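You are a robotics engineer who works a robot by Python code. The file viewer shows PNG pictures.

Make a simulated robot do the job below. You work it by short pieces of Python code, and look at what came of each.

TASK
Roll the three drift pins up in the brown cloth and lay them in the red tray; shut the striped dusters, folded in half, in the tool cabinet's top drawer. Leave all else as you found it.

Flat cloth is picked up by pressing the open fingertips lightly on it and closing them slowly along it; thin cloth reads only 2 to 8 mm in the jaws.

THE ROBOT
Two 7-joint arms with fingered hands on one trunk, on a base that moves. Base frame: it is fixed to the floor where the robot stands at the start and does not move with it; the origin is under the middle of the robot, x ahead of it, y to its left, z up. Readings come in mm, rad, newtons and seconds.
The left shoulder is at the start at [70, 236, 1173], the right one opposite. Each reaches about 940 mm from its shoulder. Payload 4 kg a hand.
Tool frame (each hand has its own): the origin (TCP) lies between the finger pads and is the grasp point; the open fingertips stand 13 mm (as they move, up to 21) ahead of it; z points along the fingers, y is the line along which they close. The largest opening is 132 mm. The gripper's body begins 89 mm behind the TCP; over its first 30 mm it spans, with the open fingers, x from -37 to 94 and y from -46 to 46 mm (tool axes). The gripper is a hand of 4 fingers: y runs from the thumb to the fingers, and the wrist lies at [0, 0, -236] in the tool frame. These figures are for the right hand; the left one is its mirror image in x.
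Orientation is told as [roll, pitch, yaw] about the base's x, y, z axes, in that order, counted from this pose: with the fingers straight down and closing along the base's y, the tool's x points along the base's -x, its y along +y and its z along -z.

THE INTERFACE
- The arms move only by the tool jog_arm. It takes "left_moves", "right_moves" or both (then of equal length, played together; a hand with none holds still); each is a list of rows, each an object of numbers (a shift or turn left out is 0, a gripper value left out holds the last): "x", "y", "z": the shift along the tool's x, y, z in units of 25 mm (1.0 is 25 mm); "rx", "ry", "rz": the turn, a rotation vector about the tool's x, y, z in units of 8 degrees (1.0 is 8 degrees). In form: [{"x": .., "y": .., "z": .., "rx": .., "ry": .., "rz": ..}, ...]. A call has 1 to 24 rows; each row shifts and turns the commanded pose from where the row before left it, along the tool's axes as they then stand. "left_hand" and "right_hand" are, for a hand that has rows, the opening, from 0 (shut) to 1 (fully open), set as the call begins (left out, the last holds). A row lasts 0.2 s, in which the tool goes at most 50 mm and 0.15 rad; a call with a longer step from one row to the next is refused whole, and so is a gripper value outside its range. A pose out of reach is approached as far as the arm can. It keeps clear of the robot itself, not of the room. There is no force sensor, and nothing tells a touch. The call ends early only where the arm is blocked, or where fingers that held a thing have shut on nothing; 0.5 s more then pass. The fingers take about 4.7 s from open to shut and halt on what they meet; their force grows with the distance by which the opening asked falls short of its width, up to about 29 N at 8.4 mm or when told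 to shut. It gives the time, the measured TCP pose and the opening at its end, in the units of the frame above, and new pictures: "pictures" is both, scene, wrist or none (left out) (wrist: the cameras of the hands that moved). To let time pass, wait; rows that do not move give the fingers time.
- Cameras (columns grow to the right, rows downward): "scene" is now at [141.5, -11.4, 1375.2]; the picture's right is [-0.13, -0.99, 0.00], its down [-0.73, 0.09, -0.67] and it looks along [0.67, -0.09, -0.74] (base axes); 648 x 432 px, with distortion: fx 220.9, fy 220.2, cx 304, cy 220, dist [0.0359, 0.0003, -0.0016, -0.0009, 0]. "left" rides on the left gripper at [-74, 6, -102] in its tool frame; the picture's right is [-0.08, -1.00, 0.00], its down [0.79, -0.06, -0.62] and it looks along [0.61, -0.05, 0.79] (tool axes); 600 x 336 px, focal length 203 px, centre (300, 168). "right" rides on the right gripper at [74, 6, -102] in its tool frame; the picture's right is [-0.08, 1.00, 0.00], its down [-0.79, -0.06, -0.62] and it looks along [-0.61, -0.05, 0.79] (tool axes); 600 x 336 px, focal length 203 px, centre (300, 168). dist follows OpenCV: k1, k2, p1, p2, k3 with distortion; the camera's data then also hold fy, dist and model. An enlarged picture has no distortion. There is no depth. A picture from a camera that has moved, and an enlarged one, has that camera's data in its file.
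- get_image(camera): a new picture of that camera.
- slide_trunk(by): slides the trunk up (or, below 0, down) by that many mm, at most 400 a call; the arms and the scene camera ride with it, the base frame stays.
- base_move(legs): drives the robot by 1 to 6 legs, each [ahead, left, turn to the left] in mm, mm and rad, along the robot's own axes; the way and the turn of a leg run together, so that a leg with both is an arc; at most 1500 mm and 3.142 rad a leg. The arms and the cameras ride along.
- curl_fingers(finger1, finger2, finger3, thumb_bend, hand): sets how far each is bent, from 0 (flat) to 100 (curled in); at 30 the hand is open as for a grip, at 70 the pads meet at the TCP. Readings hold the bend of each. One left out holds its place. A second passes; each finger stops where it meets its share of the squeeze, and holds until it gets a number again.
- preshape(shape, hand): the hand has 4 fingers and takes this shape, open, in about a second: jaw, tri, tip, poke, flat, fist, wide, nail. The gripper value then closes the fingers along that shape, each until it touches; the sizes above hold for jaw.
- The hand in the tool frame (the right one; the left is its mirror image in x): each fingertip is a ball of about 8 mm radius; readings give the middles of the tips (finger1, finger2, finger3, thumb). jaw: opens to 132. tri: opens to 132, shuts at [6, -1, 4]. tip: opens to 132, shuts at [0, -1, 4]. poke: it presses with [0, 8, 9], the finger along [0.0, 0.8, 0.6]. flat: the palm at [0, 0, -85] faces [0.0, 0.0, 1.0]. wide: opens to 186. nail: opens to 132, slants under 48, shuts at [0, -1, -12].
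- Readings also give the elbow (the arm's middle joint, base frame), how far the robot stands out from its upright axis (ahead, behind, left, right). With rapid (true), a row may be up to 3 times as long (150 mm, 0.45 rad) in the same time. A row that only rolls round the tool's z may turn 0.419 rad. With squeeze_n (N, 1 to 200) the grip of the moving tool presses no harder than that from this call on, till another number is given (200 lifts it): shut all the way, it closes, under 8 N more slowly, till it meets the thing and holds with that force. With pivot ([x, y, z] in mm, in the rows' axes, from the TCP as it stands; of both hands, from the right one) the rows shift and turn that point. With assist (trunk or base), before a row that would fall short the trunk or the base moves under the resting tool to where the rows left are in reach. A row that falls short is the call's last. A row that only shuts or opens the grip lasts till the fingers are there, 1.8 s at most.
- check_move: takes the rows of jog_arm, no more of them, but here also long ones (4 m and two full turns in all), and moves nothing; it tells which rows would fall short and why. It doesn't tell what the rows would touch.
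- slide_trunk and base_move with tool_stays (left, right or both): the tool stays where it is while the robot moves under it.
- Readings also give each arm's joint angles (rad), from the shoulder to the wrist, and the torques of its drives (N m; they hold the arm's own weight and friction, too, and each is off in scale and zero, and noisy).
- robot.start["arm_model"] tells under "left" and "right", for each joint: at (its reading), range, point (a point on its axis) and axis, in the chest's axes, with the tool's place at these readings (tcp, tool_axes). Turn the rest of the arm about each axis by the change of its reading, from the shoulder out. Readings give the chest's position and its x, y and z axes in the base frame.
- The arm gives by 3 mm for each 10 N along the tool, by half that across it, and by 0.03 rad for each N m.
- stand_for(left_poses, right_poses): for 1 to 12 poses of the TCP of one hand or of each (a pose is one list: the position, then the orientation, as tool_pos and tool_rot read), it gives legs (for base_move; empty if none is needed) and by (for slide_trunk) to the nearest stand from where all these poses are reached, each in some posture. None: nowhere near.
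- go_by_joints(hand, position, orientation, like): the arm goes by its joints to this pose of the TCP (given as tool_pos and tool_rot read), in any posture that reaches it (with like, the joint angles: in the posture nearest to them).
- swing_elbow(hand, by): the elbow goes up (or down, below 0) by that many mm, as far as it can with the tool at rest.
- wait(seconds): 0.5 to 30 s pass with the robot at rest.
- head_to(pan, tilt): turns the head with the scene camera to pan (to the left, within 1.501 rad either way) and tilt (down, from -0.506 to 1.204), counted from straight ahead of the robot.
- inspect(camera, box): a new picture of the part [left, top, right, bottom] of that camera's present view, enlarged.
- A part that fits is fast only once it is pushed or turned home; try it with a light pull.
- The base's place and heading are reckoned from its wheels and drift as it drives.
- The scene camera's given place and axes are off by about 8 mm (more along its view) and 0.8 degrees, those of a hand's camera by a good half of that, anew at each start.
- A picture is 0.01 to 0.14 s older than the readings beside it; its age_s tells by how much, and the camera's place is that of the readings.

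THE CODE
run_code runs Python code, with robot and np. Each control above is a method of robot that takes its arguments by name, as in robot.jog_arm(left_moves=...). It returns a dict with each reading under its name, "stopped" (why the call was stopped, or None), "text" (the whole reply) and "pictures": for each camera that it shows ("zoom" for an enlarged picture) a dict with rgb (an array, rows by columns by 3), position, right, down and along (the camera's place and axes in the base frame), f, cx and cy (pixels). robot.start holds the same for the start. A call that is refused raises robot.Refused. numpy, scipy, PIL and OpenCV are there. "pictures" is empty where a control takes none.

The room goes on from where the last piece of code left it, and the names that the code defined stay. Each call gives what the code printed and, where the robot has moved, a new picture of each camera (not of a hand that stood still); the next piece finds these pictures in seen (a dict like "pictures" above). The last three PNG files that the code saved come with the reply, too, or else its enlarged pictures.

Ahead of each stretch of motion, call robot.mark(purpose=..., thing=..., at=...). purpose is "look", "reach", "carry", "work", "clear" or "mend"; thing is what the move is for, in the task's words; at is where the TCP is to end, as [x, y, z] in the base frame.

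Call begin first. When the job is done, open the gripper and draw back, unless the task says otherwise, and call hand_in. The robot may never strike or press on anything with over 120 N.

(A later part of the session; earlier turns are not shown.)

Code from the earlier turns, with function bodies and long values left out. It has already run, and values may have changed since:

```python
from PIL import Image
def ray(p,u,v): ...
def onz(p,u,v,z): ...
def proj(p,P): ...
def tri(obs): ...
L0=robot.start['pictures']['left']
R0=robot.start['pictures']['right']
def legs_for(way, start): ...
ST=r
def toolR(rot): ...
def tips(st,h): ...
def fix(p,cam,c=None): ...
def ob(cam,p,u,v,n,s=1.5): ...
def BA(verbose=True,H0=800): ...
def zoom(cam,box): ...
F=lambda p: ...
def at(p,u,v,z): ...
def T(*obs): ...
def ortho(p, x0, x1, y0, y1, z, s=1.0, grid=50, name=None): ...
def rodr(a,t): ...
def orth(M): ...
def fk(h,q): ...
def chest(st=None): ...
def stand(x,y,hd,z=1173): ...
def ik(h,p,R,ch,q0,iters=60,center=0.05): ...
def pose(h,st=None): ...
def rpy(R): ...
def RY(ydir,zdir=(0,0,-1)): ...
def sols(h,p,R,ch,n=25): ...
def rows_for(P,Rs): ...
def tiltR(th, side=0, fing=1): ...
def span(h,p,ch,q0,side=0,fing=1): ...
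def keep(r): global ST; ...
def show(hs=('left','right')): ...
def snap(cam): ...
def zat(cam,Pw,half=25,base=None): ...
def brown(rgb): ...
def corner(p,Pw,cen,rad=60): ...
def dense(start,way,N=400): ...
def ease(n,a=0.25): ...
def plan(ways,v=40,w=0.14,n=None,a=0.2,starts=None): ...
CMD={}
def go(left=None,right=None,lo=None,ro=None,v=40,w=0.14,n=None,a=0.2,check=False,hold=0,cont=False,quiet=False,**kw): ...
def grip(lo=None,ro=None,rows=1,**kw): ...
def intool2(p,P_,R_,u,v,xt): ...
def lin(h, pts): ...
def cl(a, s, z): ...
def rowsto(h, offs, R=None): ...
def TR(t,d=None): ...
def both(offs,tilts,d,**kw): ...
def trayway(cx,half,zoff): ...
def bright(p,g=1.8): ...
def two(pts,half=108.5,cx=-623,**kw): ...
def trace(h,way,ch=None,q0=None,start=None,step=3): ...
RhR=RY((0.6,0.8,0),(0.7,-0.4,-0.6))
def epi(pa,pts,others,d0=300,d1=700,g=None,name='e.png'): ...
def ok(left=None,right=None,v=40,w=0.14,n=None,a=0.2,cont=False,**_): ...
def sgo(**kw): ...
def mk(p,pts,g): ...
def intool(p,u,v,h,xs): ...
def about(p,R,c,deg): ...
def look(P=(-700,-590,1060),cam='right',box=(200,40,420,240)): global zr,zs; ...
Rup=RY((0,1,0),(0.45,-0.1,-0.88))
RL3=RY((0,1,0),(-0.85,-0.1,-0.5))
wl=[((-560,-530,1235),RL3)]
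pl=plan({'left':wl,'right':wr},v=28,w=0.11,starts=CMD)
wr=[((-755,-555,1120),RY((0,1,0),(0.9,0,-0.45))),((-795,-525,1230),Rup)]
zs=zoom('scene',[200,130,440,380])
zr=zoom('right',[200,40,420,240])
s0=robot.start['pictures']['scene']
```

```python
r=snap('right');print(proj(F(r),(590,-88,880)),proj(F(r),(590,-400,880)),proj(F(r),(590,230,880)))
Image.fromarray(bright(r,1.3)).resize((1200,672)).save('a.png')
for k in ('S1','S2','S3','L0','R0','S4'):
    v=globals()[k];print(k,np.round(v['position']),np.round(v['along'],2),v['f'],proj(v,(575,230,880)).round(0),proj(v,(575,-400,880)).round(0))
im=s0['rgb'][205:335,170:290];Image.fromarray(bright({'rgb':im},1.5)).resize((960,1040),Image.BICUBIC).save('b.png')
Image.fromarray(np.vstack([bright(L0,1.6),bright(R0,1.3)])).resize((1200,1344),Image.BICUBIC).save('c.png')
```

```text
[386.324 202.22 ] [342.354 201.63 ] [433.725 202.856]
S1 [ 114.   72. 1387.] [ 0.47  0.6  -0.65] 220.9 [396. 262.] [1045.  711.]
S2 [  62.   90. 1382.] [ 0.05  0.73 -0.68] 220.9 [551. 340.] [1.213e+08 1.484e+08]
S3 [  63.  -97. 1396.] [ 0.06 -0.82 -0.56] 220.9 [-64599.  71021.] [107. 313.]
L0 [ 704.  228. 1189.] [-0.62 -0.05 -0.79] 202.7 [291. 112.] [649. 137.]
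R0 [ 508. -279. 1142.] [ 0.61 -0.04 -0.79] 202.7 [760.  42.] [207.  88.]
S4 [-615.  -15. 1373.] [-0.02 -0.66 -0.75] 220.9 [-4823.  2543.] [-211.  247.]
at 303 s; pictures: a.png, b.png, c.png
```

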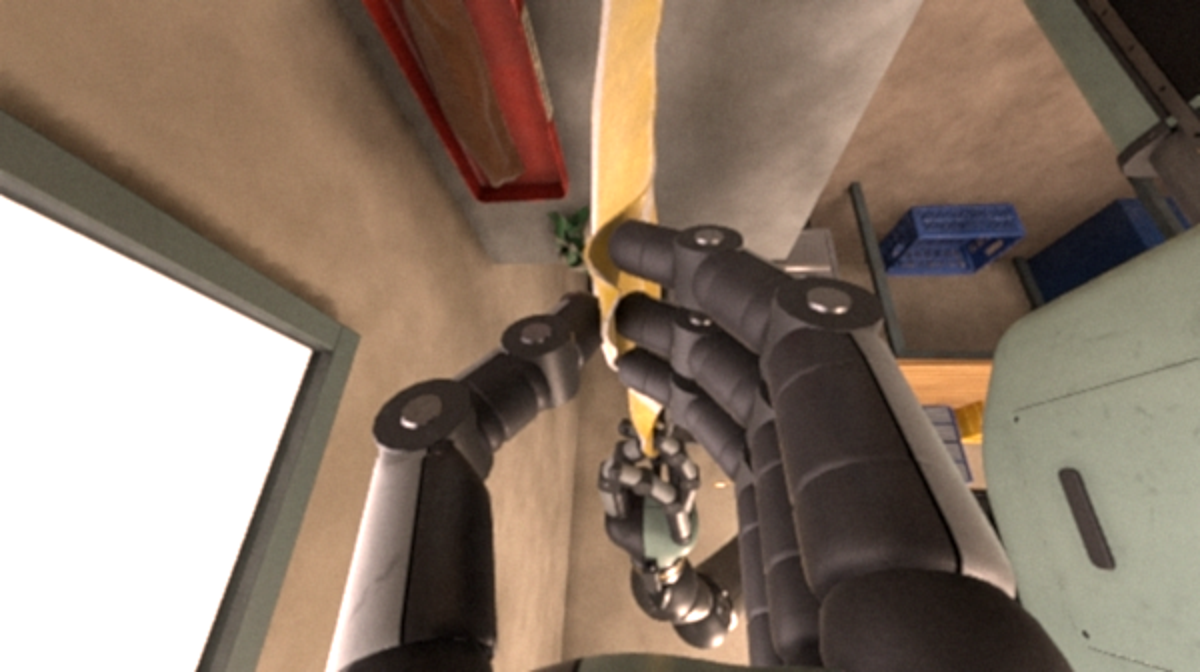

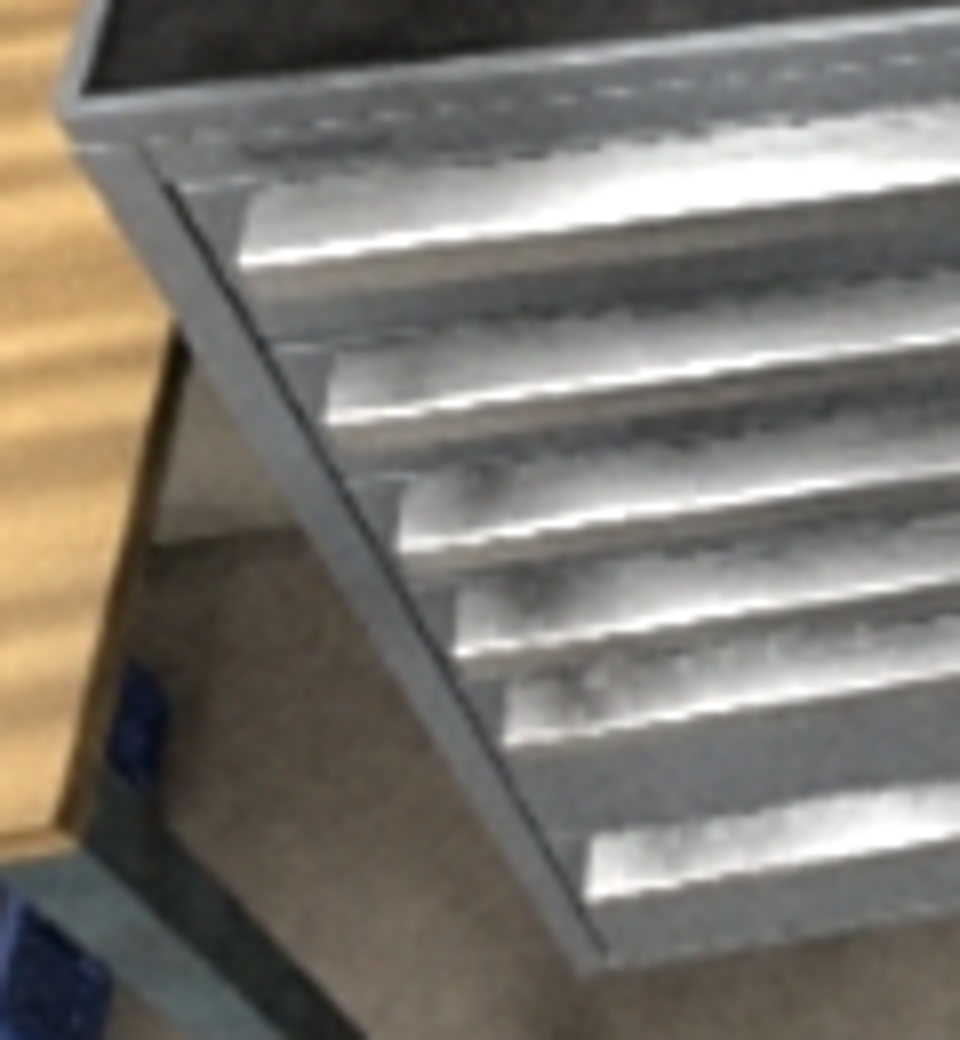

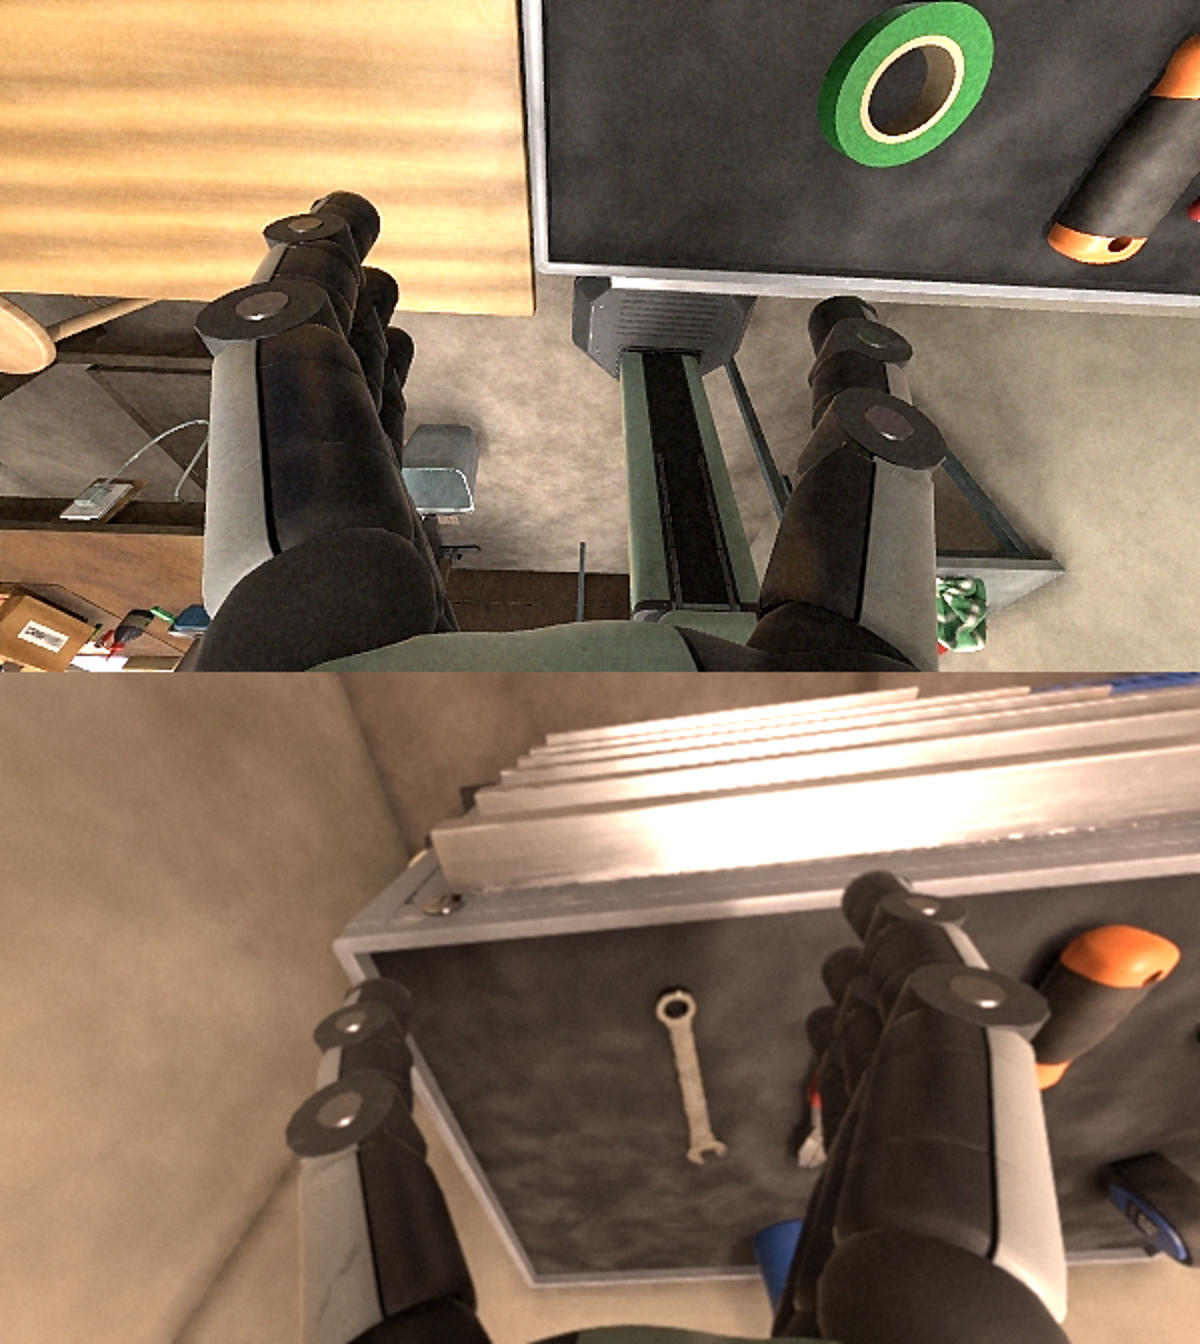

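```python
R0['cam']='right';L0['cam']='left'
im=s0['rgb'][180:260,360:440];Image.fromarray(bright({'rgb':im},1.6)).resize((960,960),Image.BICUBIC).save('a.png')
print('handle front right',T((R0,215,80),(s0,1220/3,641/3)))
print('2nd',T((R0,237.5,61),(s0,1191/3,700/3)))
print('top FR',T((R0,167,136),(s0,1265/3,576/3)))
print('top FL',T((L0,268,136),(s0,533/3,656/3)))
print('handle FL',T((L0,305,144),(s0,170+240/8,205+266/8)))
print('lock',T((R0,221,116),(s0,1207/3,606/3)))
def onx(p,u,v,x):
    o,d=ray(F(p),u,v);return (o+d*(x-o[0])/d[0]).round(1)
for u,v in ((240,266),(328,422),(400,552),(456,655),(505,745),(586,900),(262,305)): print(onx(s0,170+u/8,205+v/8,555))
for u,v in ((252,180),(165,188),(270,350),(345,480)): print('face',onx(s0,170+u/8,205+v/8,590))
```

```text
handle front right (array([ 552.905, -371.43 ,  925.109]), array([1.1, 1.1]))
2nd (array([ 551.05 , -369.475,  836.955]), array([0.8, 0.8]))
top FR (array([ 585.473, -412.555,  974.918]), array([0.3, 0.3]))
top FL (array([579.063, 257.839, 970.598]), array([2.9, 2.9]))
handle FL (array([543.087, 210.863, 925.869]), array([1.6, 1.6]))
lock (array([ 584.931, -368.935,  942.079]), array([2.6, 2.6]))
[555.  215.7 912.4]
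[555.  215.8 816.5]
[555.  216.1 717.8]
[555.  216.8 623.2]
[555.  217.3 525. ]
[555.  220.1 309.4]
[555.  215.7 890.4]
face [590.  216.1 917. ]
face [590.  244.7 917.4]
face [590.  241.3 819.7]
face [590.  241.3 723.8]
at 303 s; pictures: a.png
```

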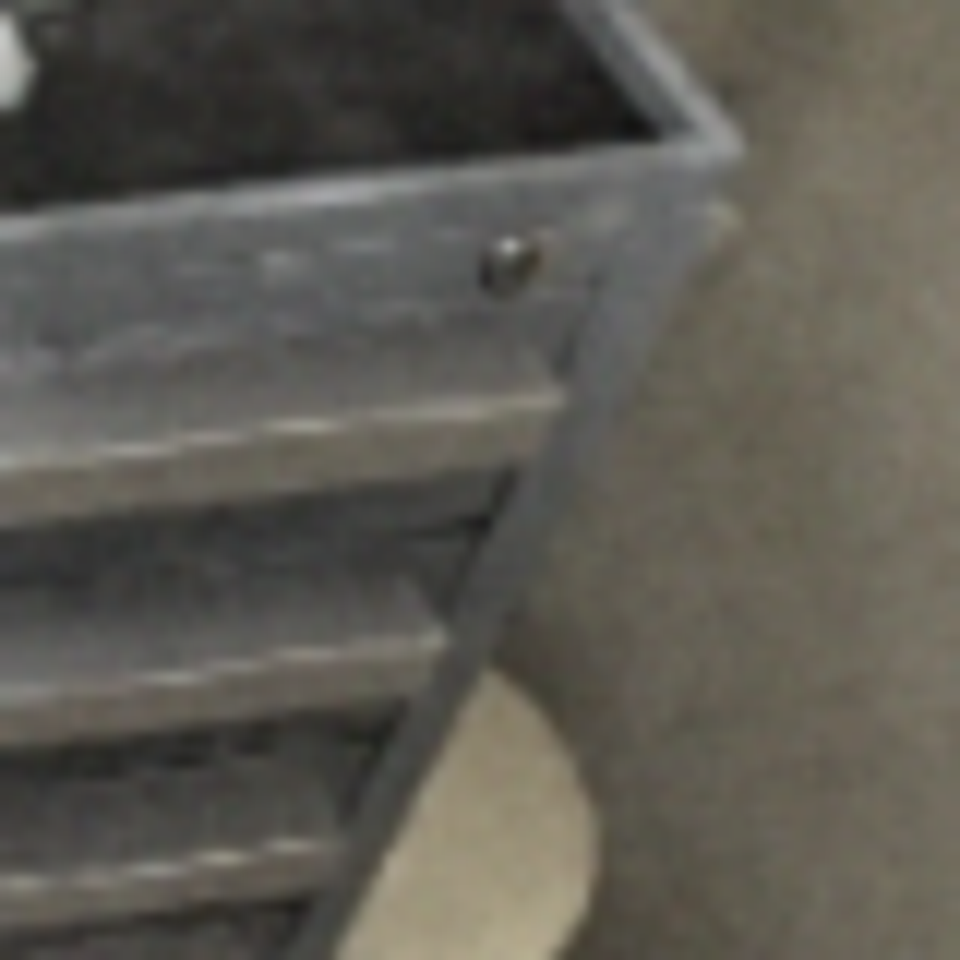

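```python
def W(a,l,z,b=None):
    x,y,h=b if b is not None else ST['robot x, y, heading'];c,s=np.cos(h),np.sin(h)
    return np.array([x+c*a-s*l,y+s*a+c*l,z])
def WR(R,b=None):
    h=(b if b is not None else ST['robot x, y, heading'])[2];return rodr([0,0,1],h)@R
wl1=[((-575,-520,1150),RY((0,1,0),(-0.95,-0.1,-0.3))),((-620,-508,1075),RY((0,1,0),(-0.98,-0.15,-0.1)))]
wr1=[((-765,-505,1262),Rup)]
q=trace('left',wl1);trace('right',wr1)
pl=plan({'left':wl1,'right':wr1},v=28,starts=CMD);print(np.linalg.norm(pl['left'][0]-pl['right'][0],axis=1).round(0))
Rpu=RY((0,0,-1),(1,-0.25,0.1))
wl2=[((-560,-505,1060),RY((0,1,-0.15),(-0.95,-0.3,-0.1))),(W(470,150,1010),WR(Rpu))]
q2=trace('left',wl2,q0=q,start=wl1[-1])
# at the cabinet
b=(-190,60,0);ch=stand(*b,z=1300)
st=(W(470,150,1010,b),WR(Rpu,b))
for yaw in (0,-0.25):
  Rh=RY((0,0,-1),(1,yaw,0.25))
  q3=trace('left',[((500,100,915),Rh),((560,100,915),Rh)],ch=ch,q0=q2,start=st)
  q4=trace('left',[((220,100,915),Rh)],ch=ch,q0=q3,start=(np.array((560,100,915.)),Rh))
```

```text
left worst 0.0 margin 0.19 q [ 0.73  1.23 -1.29  2.26 -0.08  0.34 -0.62] elbow [ -94. -290. 1198.]
right worst 0.0 margin 0.28 q [ 2.3   0.95 -1.62  2.19 -1.19  0.68 -0.04] elbow [-1148.  -321.  1451.]
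[235. 232. 228. 226. 227. 228. 230. 234. 237.]
left worst 0.0 margin 0.05 q [-0.02  0.86 -1.17  2.22  1.04 -0.07 -2.85] elbow [-163. -193. 1051.]
left worst 0.0 margin 0.15 q [ 0.6  -0.12 -1.23  0.49  1.11  0.08 -2.26] elbow [  83.  225. 1026.]
left worst 0.0 margin 0.02 q [-0.23  0.22 -1.15  1.65  1.22  0.43 -2.98] elbow [-184.  344.  961.]
left worst 0.0 margin 0.15 q [ 0.63  0.12 -1.37  0.75  0.98  0.1  -2.17] elbow [  91.  306. 1023.]
left worst 0.0 margin 0.13 q [-0.11  0.45 -1.29  1.75  1.15  0.35 -2.87] elbow [-147.  419.  975.]
at 303 s; pictures: none, as the robot has not moved
```

```python
Rpd=RY((0,0,1),(1,-0.35,0.0))
wl2=[((-560,-505,1060),RY((0,1,0.15),(-0.95,-0.3,-0.1))),(W(500,150,1010),WR(Rpd))]
q2=trace('left',wl2,q0=q,start=wl1[-1])
st=(W(500,150,1010,b),WR(Rpd,b))
for yaw in (0,-0.3):
 for up in (0,0.25):
  Rh=RY((0,0,1),(1,yaw,up))
  q3=trace('left',[((500,100,920),Rh),((563,100,920),Rh)],ch=ch,q0=q2,start=st)
  q4=trace('left',[((220,100,920),Rh)],ch=ch,q0=q3,start=(np.array((563,100,920.)),Rh))
```

```text
left worst 0.0 margin 0.21 q [-0.01  0.93 -1.01  2.24  0.79 -0.2   0.43] elbow [-145. -200. 1071.]
left worst 0.0 margin 0.27 q [ 0.45  0.04 -0.93  1.09  0.8  -0.14  0.42] elbow [ 51. 285. 996.]
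left worst 0.0 margin 0.45 q [-0.42  0.19 -0.97  1.93  0.96  0.22 -0.11] elbow [-244.  336.  977.]
left worst 0.0 margin 0.27 q [ 0.46 -0.13 -0.74  0.74  0.82  0.38  0.45] elbow [  53.  228. 1005.]
left worst 0.0 margin 0.27 q [-0.4   0.14 -0.9   1.72  0.93  0.55  0.03] elbow [-237.  320.  973.]
left worst 0.0 margin 0.27 q [ 0.47  0.26 -0.95  1.22  0.49 -0.05  0.58] elbow [  52.  360. 1004.]
left worst 0.0 margin 0.49 q [-0.28  0.51 -1.08  2.03  0.86  0.1   0.07] elbow [-193.  441.  992.]
left worst 0.0 margin 0.27 q [ 0.47  0.11 -0.9   0.93  0.62  0.36  0.6 ] elbow [ 55. 310. 999.]
left worst 0.0 margin 0.51 q [-0.3   0.43 -1.02  1.82  0.84  0.44  0.17] elbow [-198.  415.  982.]
at 303 s; pictures: none, as the robot has not moved
```

```python
robot.mark(purpose='clear',thing='yellow striped duster, left corner',at=W(500,150,1010).round().tolist())
sgo(left=wl1,right=wr1,v=30,cont=True)
grip(lo=30,rows=4)
Rpd=RY((0,0,1),(1,-0.15,0.1))
wl2=[((-555,-500,1065),RY((0,1,0.15),(-0.95,-0.3,-0.1))),(W(500,150,1010),WR(Rpd))]
sgo(left=wl2,lo=62,v=36,w=0.145,cont=True)
zs=zoom('scene',[220,130,460,380]);Image.fromarray(bright(zs,1.4)).resize((1296,872)).save('a.png')
zr=zoom('right',[200,40,420,240]);Image.fromarray(bright(zr,1.3)).resize((1200,672)).save('b.png')
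print(ST['right_bend'],ST['right_fingertips'],ST['left_fingertips'])
```

```text
left 7 rows -> [-619.7 -507.2 1074.8] err [ 0.3  0.8 -0.2] 0.007 open 0.0 q [ 0.79  1.24 -1.37  2.27 -0.04  0.34 -0.63]
right 7 rows -> [-766.8 -504.2 1261.3] err [-1.8  0.8 -0.7] 0.006 open 14.3 q [ 2.48  0.95 -1.83  2.22 -1.05  0.71 -0.  ]
open 29.8 14.3 t 307.5
left 16 rows -> [-512.1 -607.5 1009.5] err [-1.2 -0.4 -0.5] 0.006 open 61.1 q [ 0.18  0.79 -1.34  2.15  1.22 -0.17  0.26]
[70.0, 71.0, 70.0, 69.0] [[23.1, 7.8, 4.3], [0.2, 6.5, 3.5], [-23.5, 7.5, 4.6], [-0.1, -9.4, 3.7]] [[-22.8, 39.2, 4.7], [-0.1, 39.5, 5.1], [22.4, 39.1, 4.5], [0.2, -40.0, 3.2]]
at 312 s; pictures: scene, right, left, a.png, b.png
```

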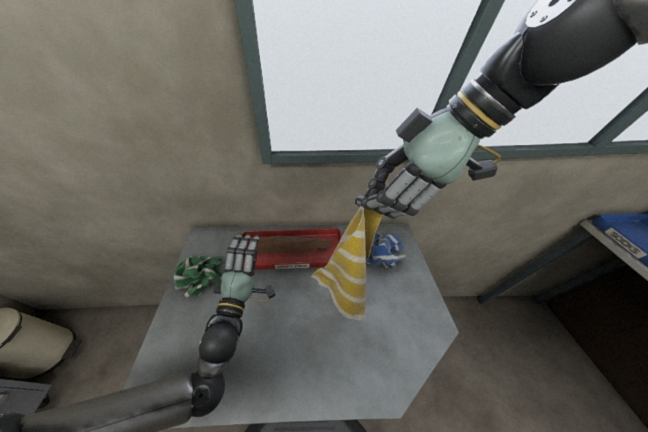

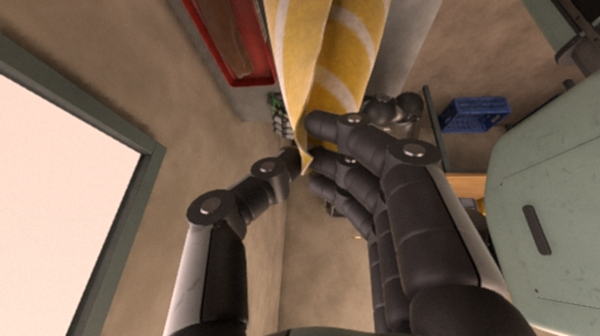

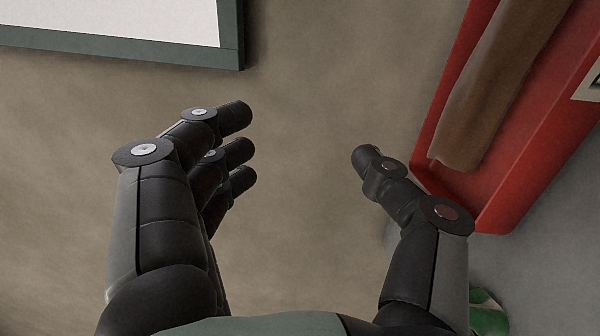

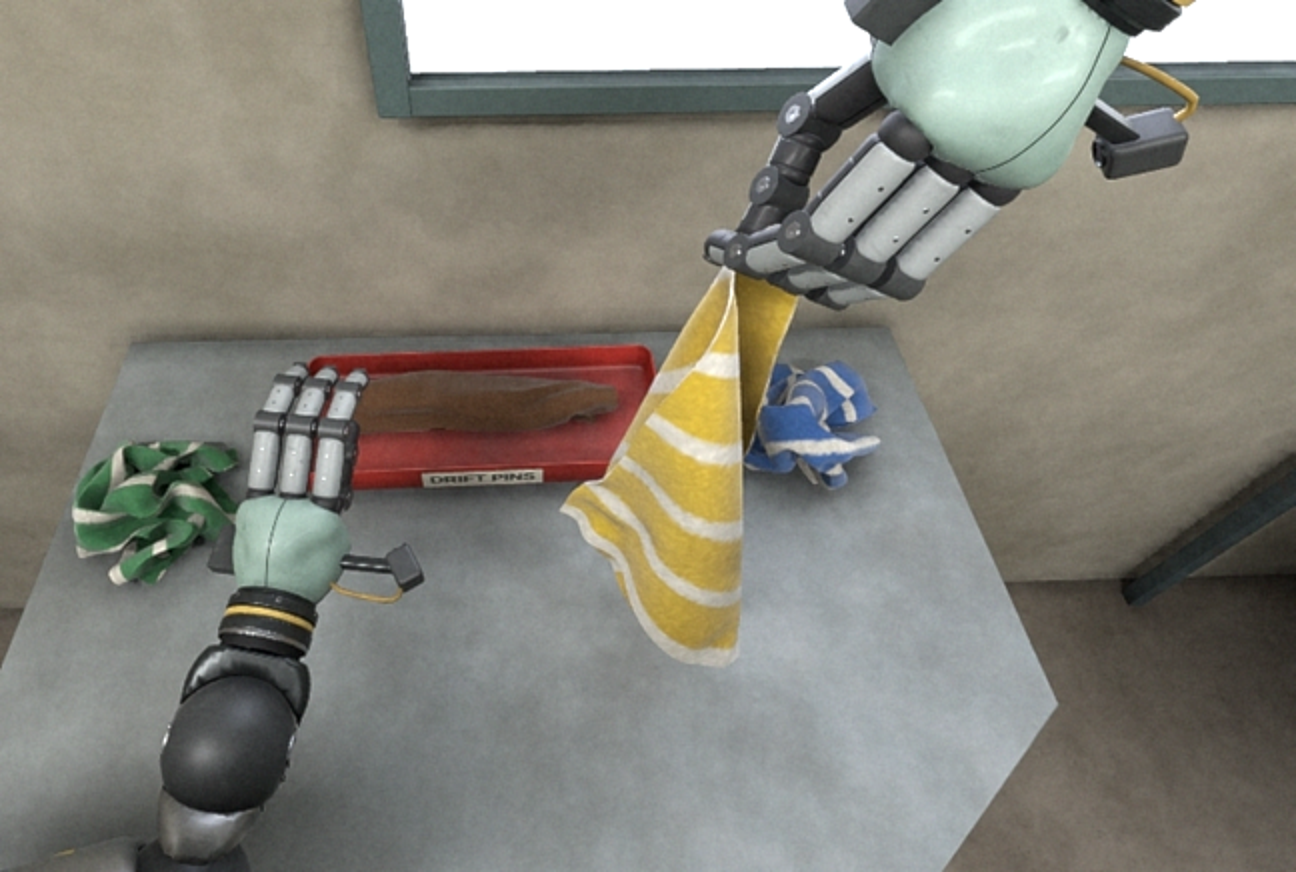

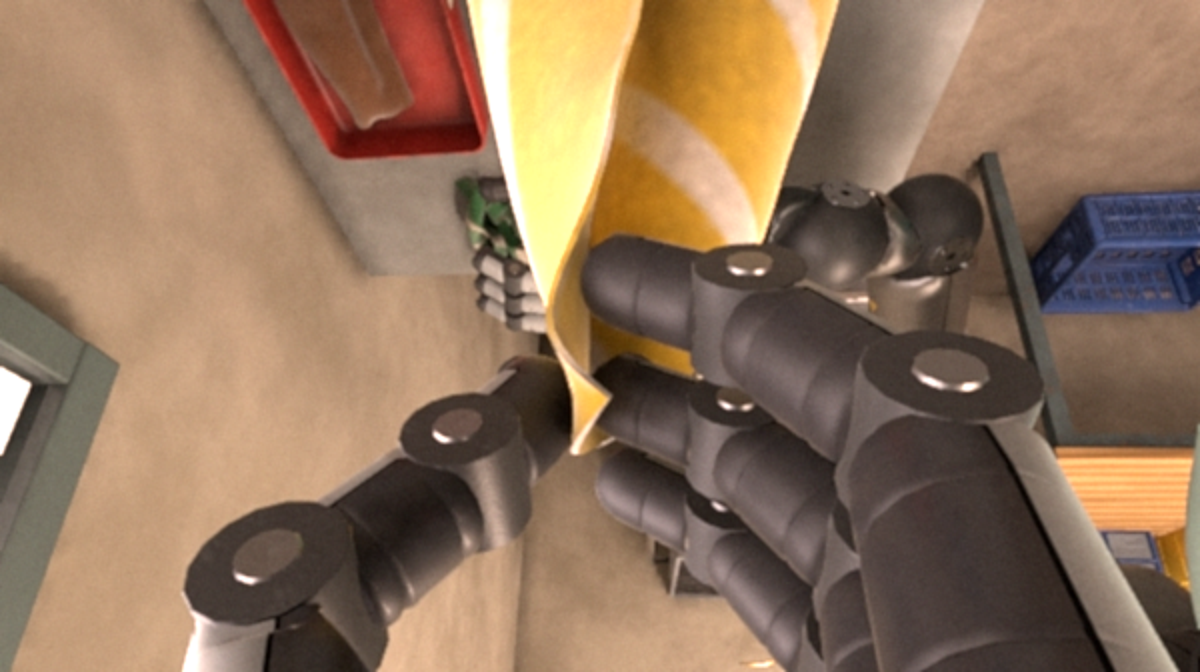

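```python
def simlegs(legs,start):
    x,y,h=start;out=[]
    for a,l,t in legs:
        for k in range(20):
            hm=h+t/40;x+=(np.cos(hm)*a-np.sin(hm)*l)/20;y+=(np.sin(hm)*a+np.cos(hm)*l)/20;h+=t/20;out.append((x,y,h))
    return np.array(out)
b0=ST['robot x, y, heading']
for way in ([(-500,60,-0.9),(-190,60,0)],[(-560,20,-1.15),(-400,80,-0.55),(-190,60,0)],[(-470,90,-0.7),(-190,60,0)]):
    L=legs_for(way,b0);tr=simlegs(L,b0)
    print(np.round(L,2).tolist(),'leg dist',np.hypot(tr[:,0]+217,tr[:,1]+288).min().round(),'min y',tr[:,1].min().round())
    hp=np.array([W(505,150,0,t)[:2] for t in tr]);print('hand min y',hp[:,1].min().round())
```

```text
[[-111.77, 189.46, 0.71], [288.79, 139.5, 0.9]] leg dist 325.0 min y -96.0
hand min y -602.0
[[-104.81, 104.82, 0.46], [61.44, 162.23, 0.6], [210.18, 38.26, 0.55]] leg dist 343.0 min y -97.0
hand min y -604.0
[[-109.39, 243.38, 0.91], [278.97, 69.24, 0.7]] leg dist 339.0 min y -97.0
hand min y -600.0
at 312 s; pictures: none, as the robot has not moved
```

```python
robot.mark(purpose='carry',thing='yellow striped duster, to the tool cabinet',at=W(400,-110,1262,(-190,60,0)).round().tolist())
r=keep(robot.base_move(legs=legs_for([(-470,90,-0.7),(-190,60,0)],b0)));CMD.clear();show()
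s=snap('scene');l=snap('left')
Image.fromarray(bright(s,1.4)).resize((1296,864)).save('a.png');Image.fromarray(bright(l,1.7)).resize((1200,672)).save('b.png')
zr=zoom('right',[200,40,420,240]);Image.fromarray(bright(zr,1.3)).save('c.png')
```

```text
left [ 312.   229.3 1009.7] z [ 0.99 -0.11  0.1 ] y [-0.1   0.02  1.  ] open 61.1 q [ 0.18  0.79 -1.34  2.15  1.22 -0.17  0.26]
right [ 226.7  -31.8 1261.1] z [ 0.07  0.46 -0.88] y [-1.   -0.02 -0.09] open 14.1 q [ 2.48  0.95 -1.83  2.22 -1.04  0.71 -0.  ]
t 317.1 base [-185.7, 65.6, 0.027] chest [-184.3, 66.2, 1298.7]
at 319 s; pictures: scene, right, left, a.png, b.png, c.png
```

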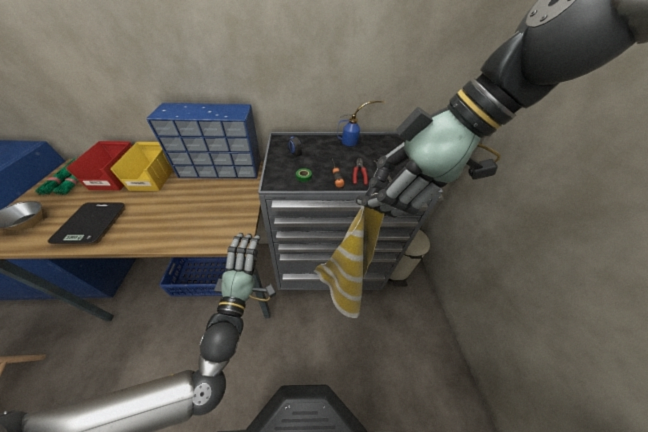

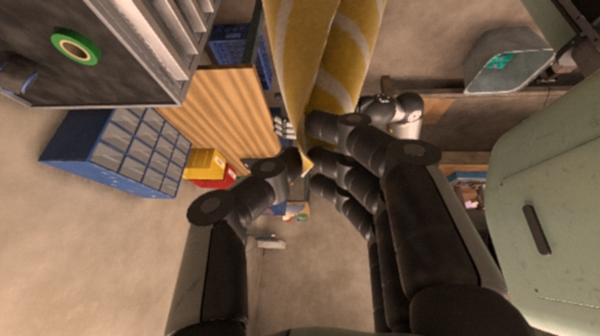

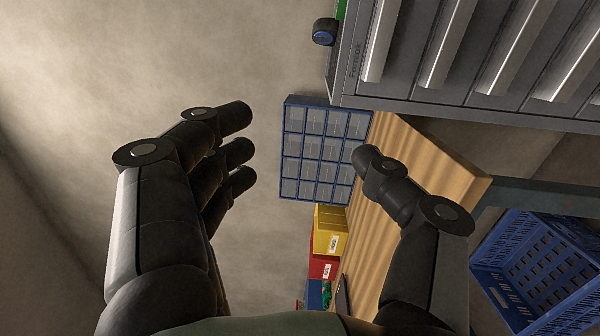

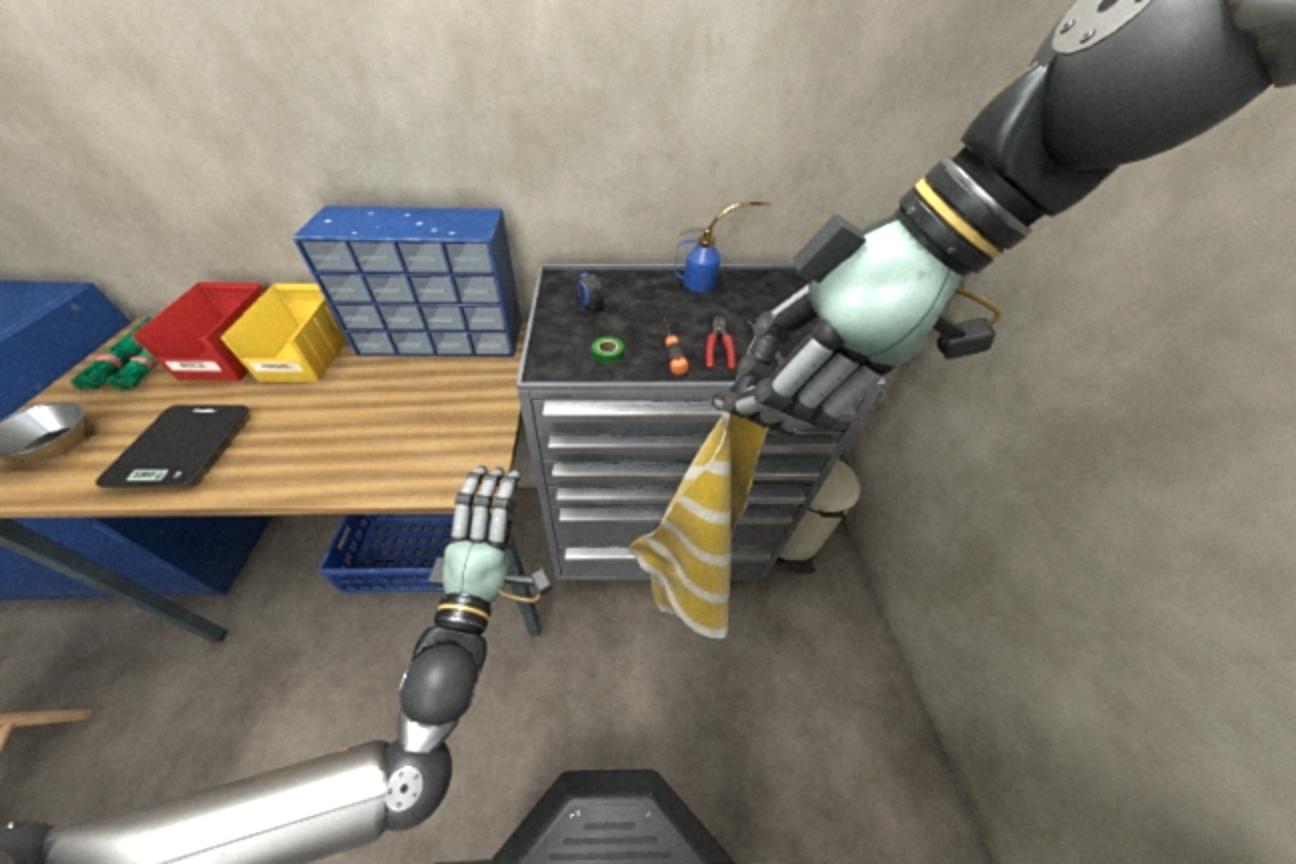

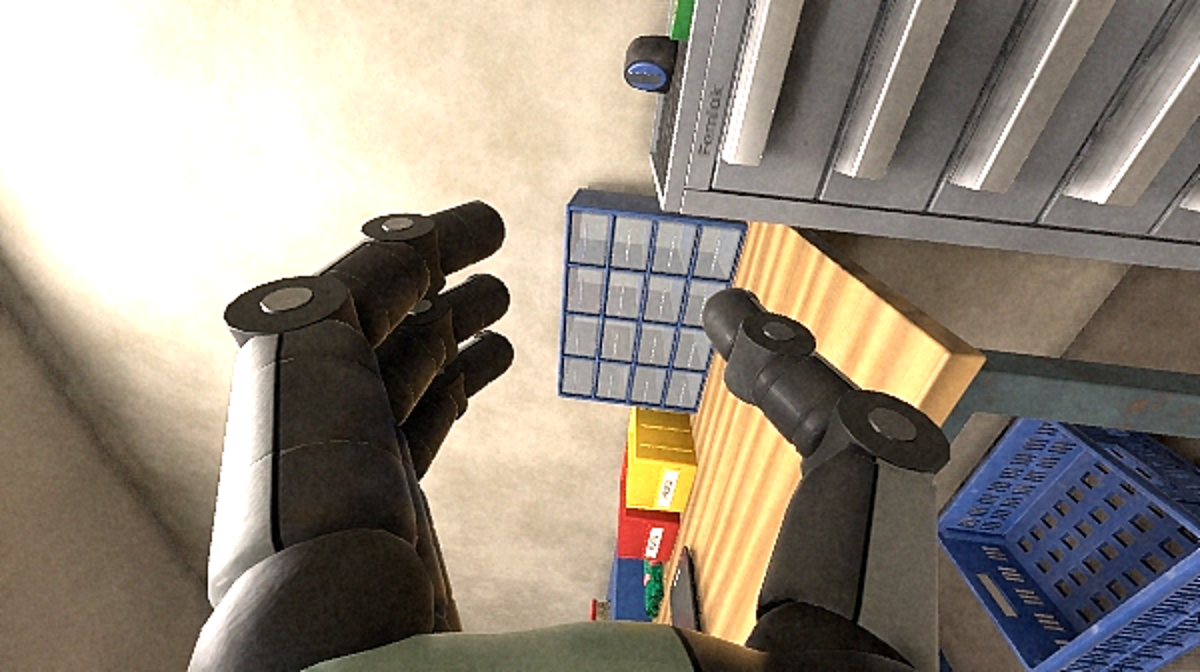

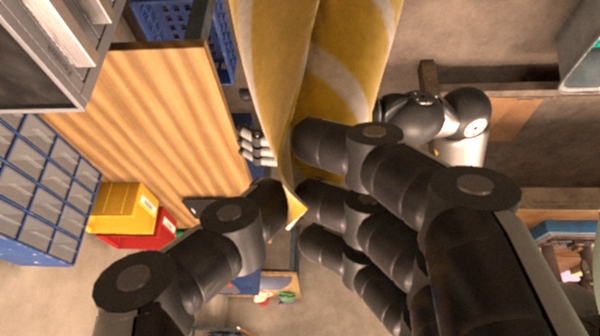

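```python
Ph=(565,210,915)
zs=zat('scene',Ph,half=36);zl=zat('left',Ph,half=30);zr=zat('right',Ph,half=30)
for n,p,g in (('a',zs,1.6),('b',zl,1.8),('c',zr,1.3)):
    im=bright(p,g);Image.fromarray(im).resize((im.shape[1]*2,im.shape[0]*2),Image.BICUBIC).save(n+'.png')
```

```text
at 322 s; pictures: a.png, b.png, c.png
```

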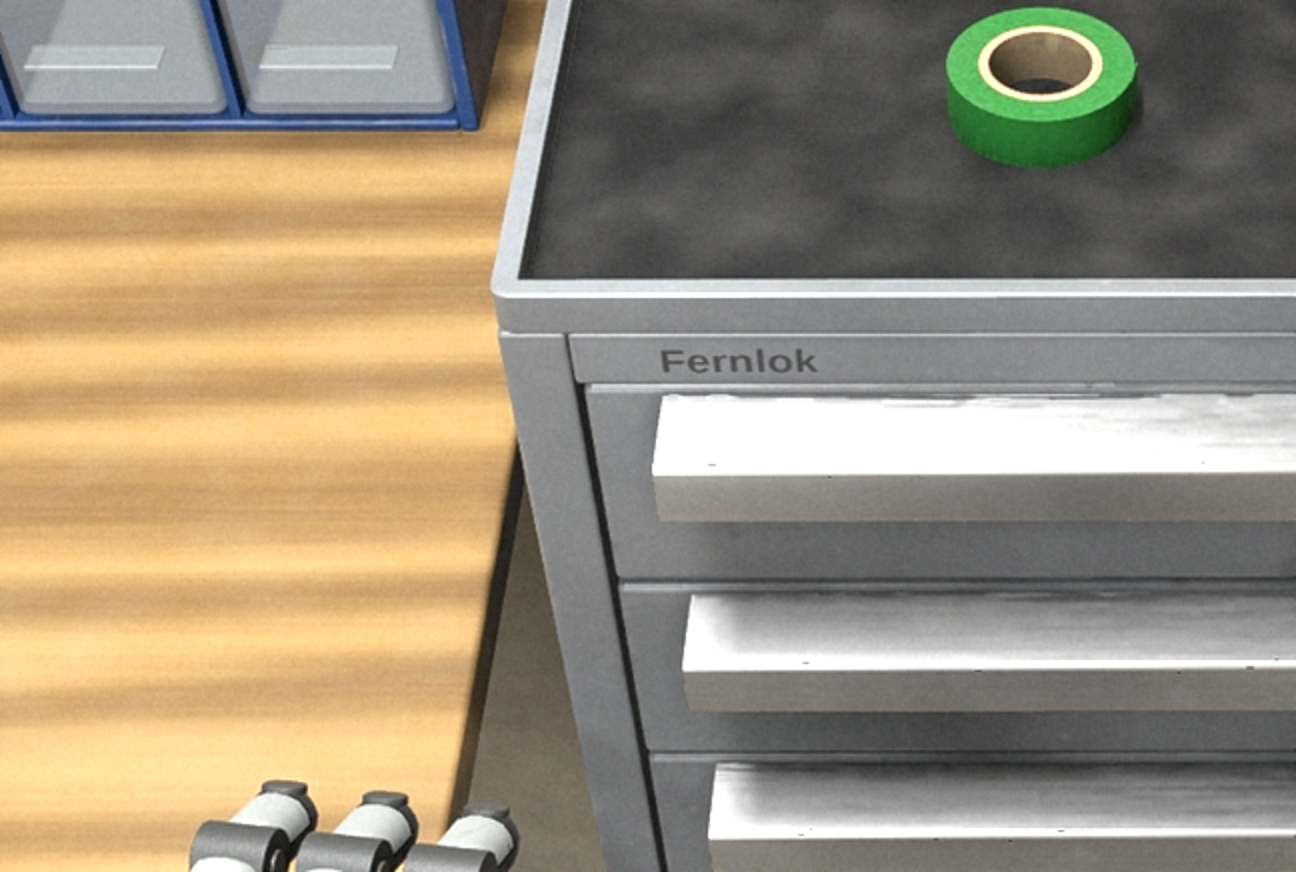

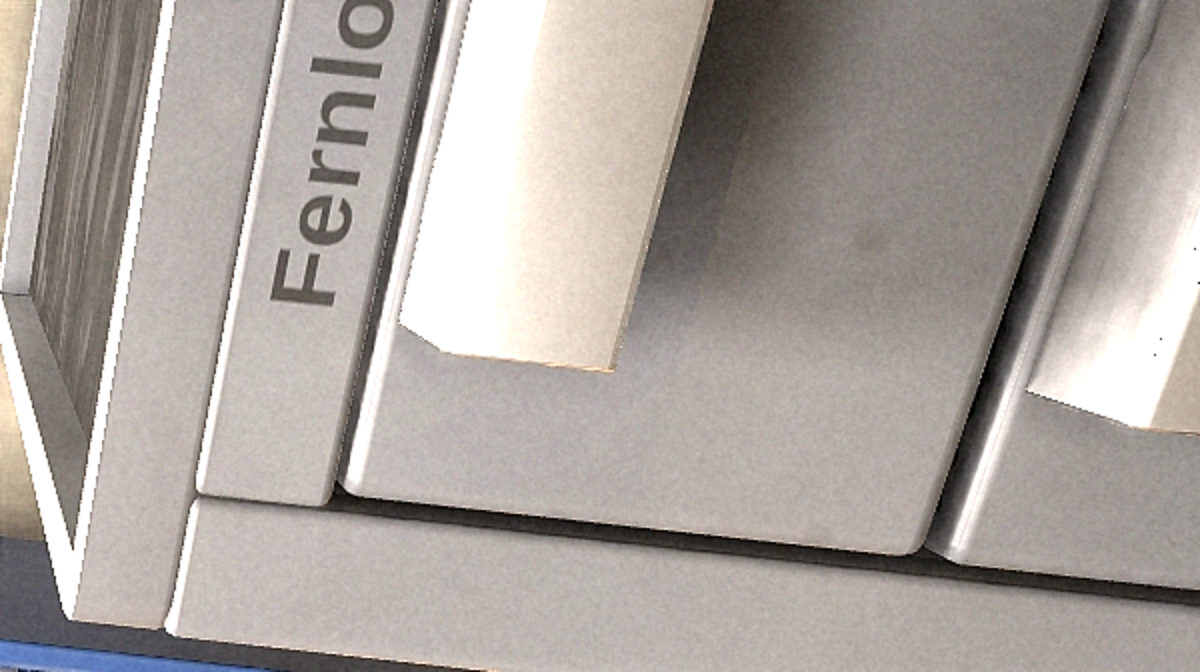

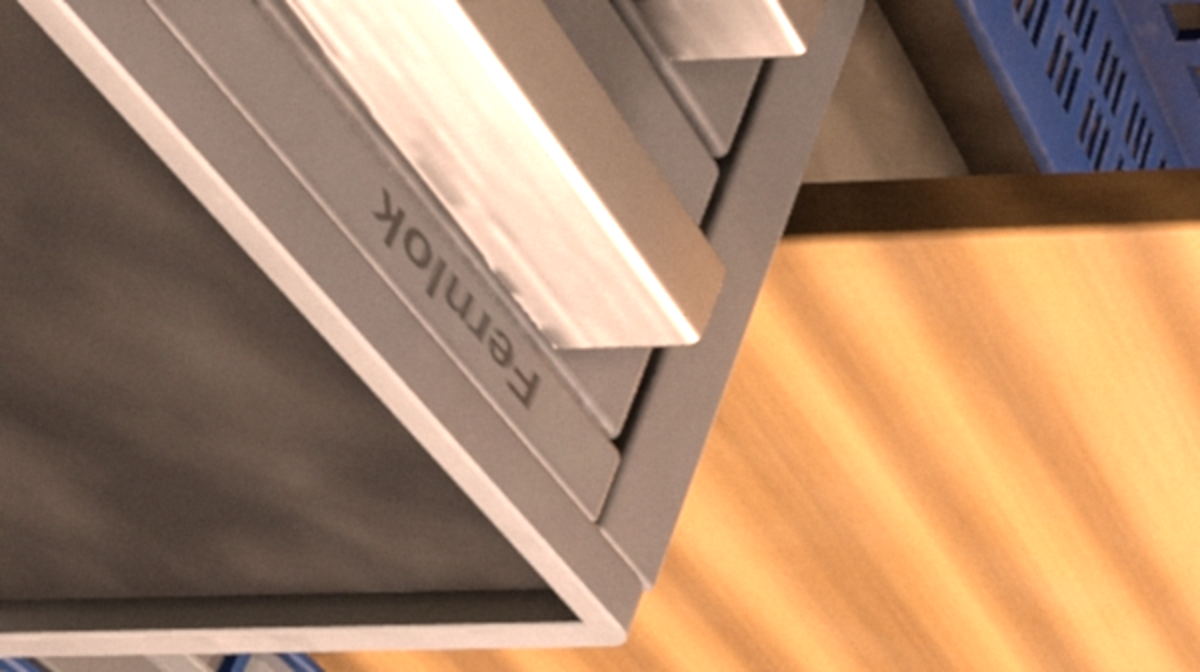

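```python
def T2(*o): return T(*[(p,u/2,v/2) for p,u,v in o])
print('top front',T2((zs,653,474),(zl,445,352),(zr,698,343)),T2((zl,445,352),(zr,698,343)))
print('top rear',T2((zs,663,395),(zl,400,323),(zr,555,349)))
print('lip bottom',T2((zs,660,520),(zl,614,372),(zr,726,272)))
print('drawer TL',T2((zs,585,387),(zl,345,492),(zr,615,437)))
print('drawer BL',T2((zs,616,577),(zl,918,553),(zr,719,165)))
print('cab TL',T2((zs,492,296),(zl,68,618),(zr,625,643)))
print('2nd top front',T2((zs,683,671),(zl,1140,428),(zr,806,53)))
s=snap('scene')
zs2=zoom('scene',[260,180,460,230]);Image.fromarray(bright(zs2,1.3)).resize((zs2['rgb'].shape[1]*2,zs2['rgb'].shape[0]*2)).save('a.png')
print(at(zs,653/2,474/2,921),at(zs,1290/2,474/2,921))
```

```text
top front (array([530.701, 202.661, 936.511]), array([2. , 9.7, 8.1])) (array([532.753, 203.836, 936.362]), array([8.9, 8.9]))
top rear (array([564.012, 203.456, 937.128]), array([1.6, 9.7, 8.2]))
lip bottom (array([531.562, 203.078, 914.612]), array([1.6, 9.5, 8.1]))
drawer TL (array([564.04 , 227.044, 939.426]), array([0.7, 9.6, 8.9]))
drawer BL (array([563.116, 226.449, 854.43 ]), array([ 1.7, 10.9, 10.4]))
cab TL (array([563.727, 250.165, 977.256]), array([0.8, 8.6, 8. ]))
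2nd top front (array([530.708, 202.411, 845.948]), array([ 3. , 11. ,  8.9]))
[543.75  204.817 921.   ] [547.082   5.379 921.   ]
at 324 s; pictures: a.png
```

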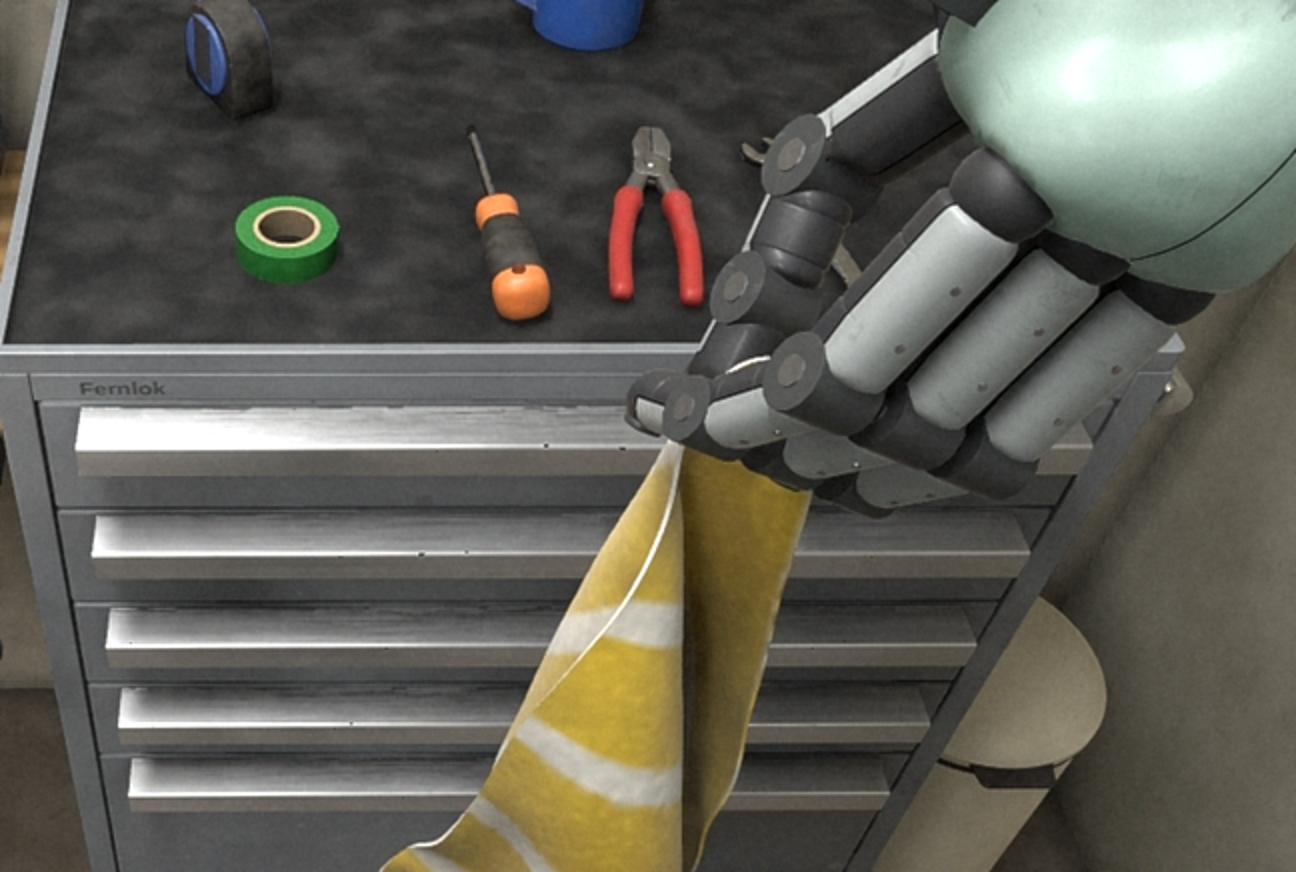

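```python
z5=zoom('scene',[420,185,460,215]);Image.fromarray(bright(z5,1.8)).resize((1296,872),Image.BICUBIC).save('a.png')
import itertools
obs={'scene':(zs,653/2,474/2),'left':(zl,445/2,352/2),'right':(zr,698/2,343/2)}
for a,b_ in itertools.combinations(obs,2):
    print(a,b_,tri([obs[a],obs[b_]]),T(obs[a],obs[b_]))
print(tri(list(obs.values())))
r=snap('right');print(proj(F(r),(580,-370,945)))
l=snap('left');print(proj(F(l),(580,-370,945)))
```

```text
scene left (array([494.286, 201.52 , 943.71 ]), array([0.4, 0.4])) (array([520.587, 204.16 , 944.507]), array([4.6, 4.6]))
scene right (array([530.908, 210.904, 916.484]), array([7.3, 7.3])) (array([538.437, 203.558, 924.577]), array([1.3, 1.3]))
left right (array([526.492, 203.128, 935.086]), array([2.3, 2.3])) (array([532.753, 203.836, 936.362]), array([8.9, 8.9]))
(array([517.972, 203.072, 933.741]), array([10.3,  4.8,  7.7]))
[3083.313 3619.74 ]
[ 1225.373 -3866.393]
at 324 s; pictures: a.png
```

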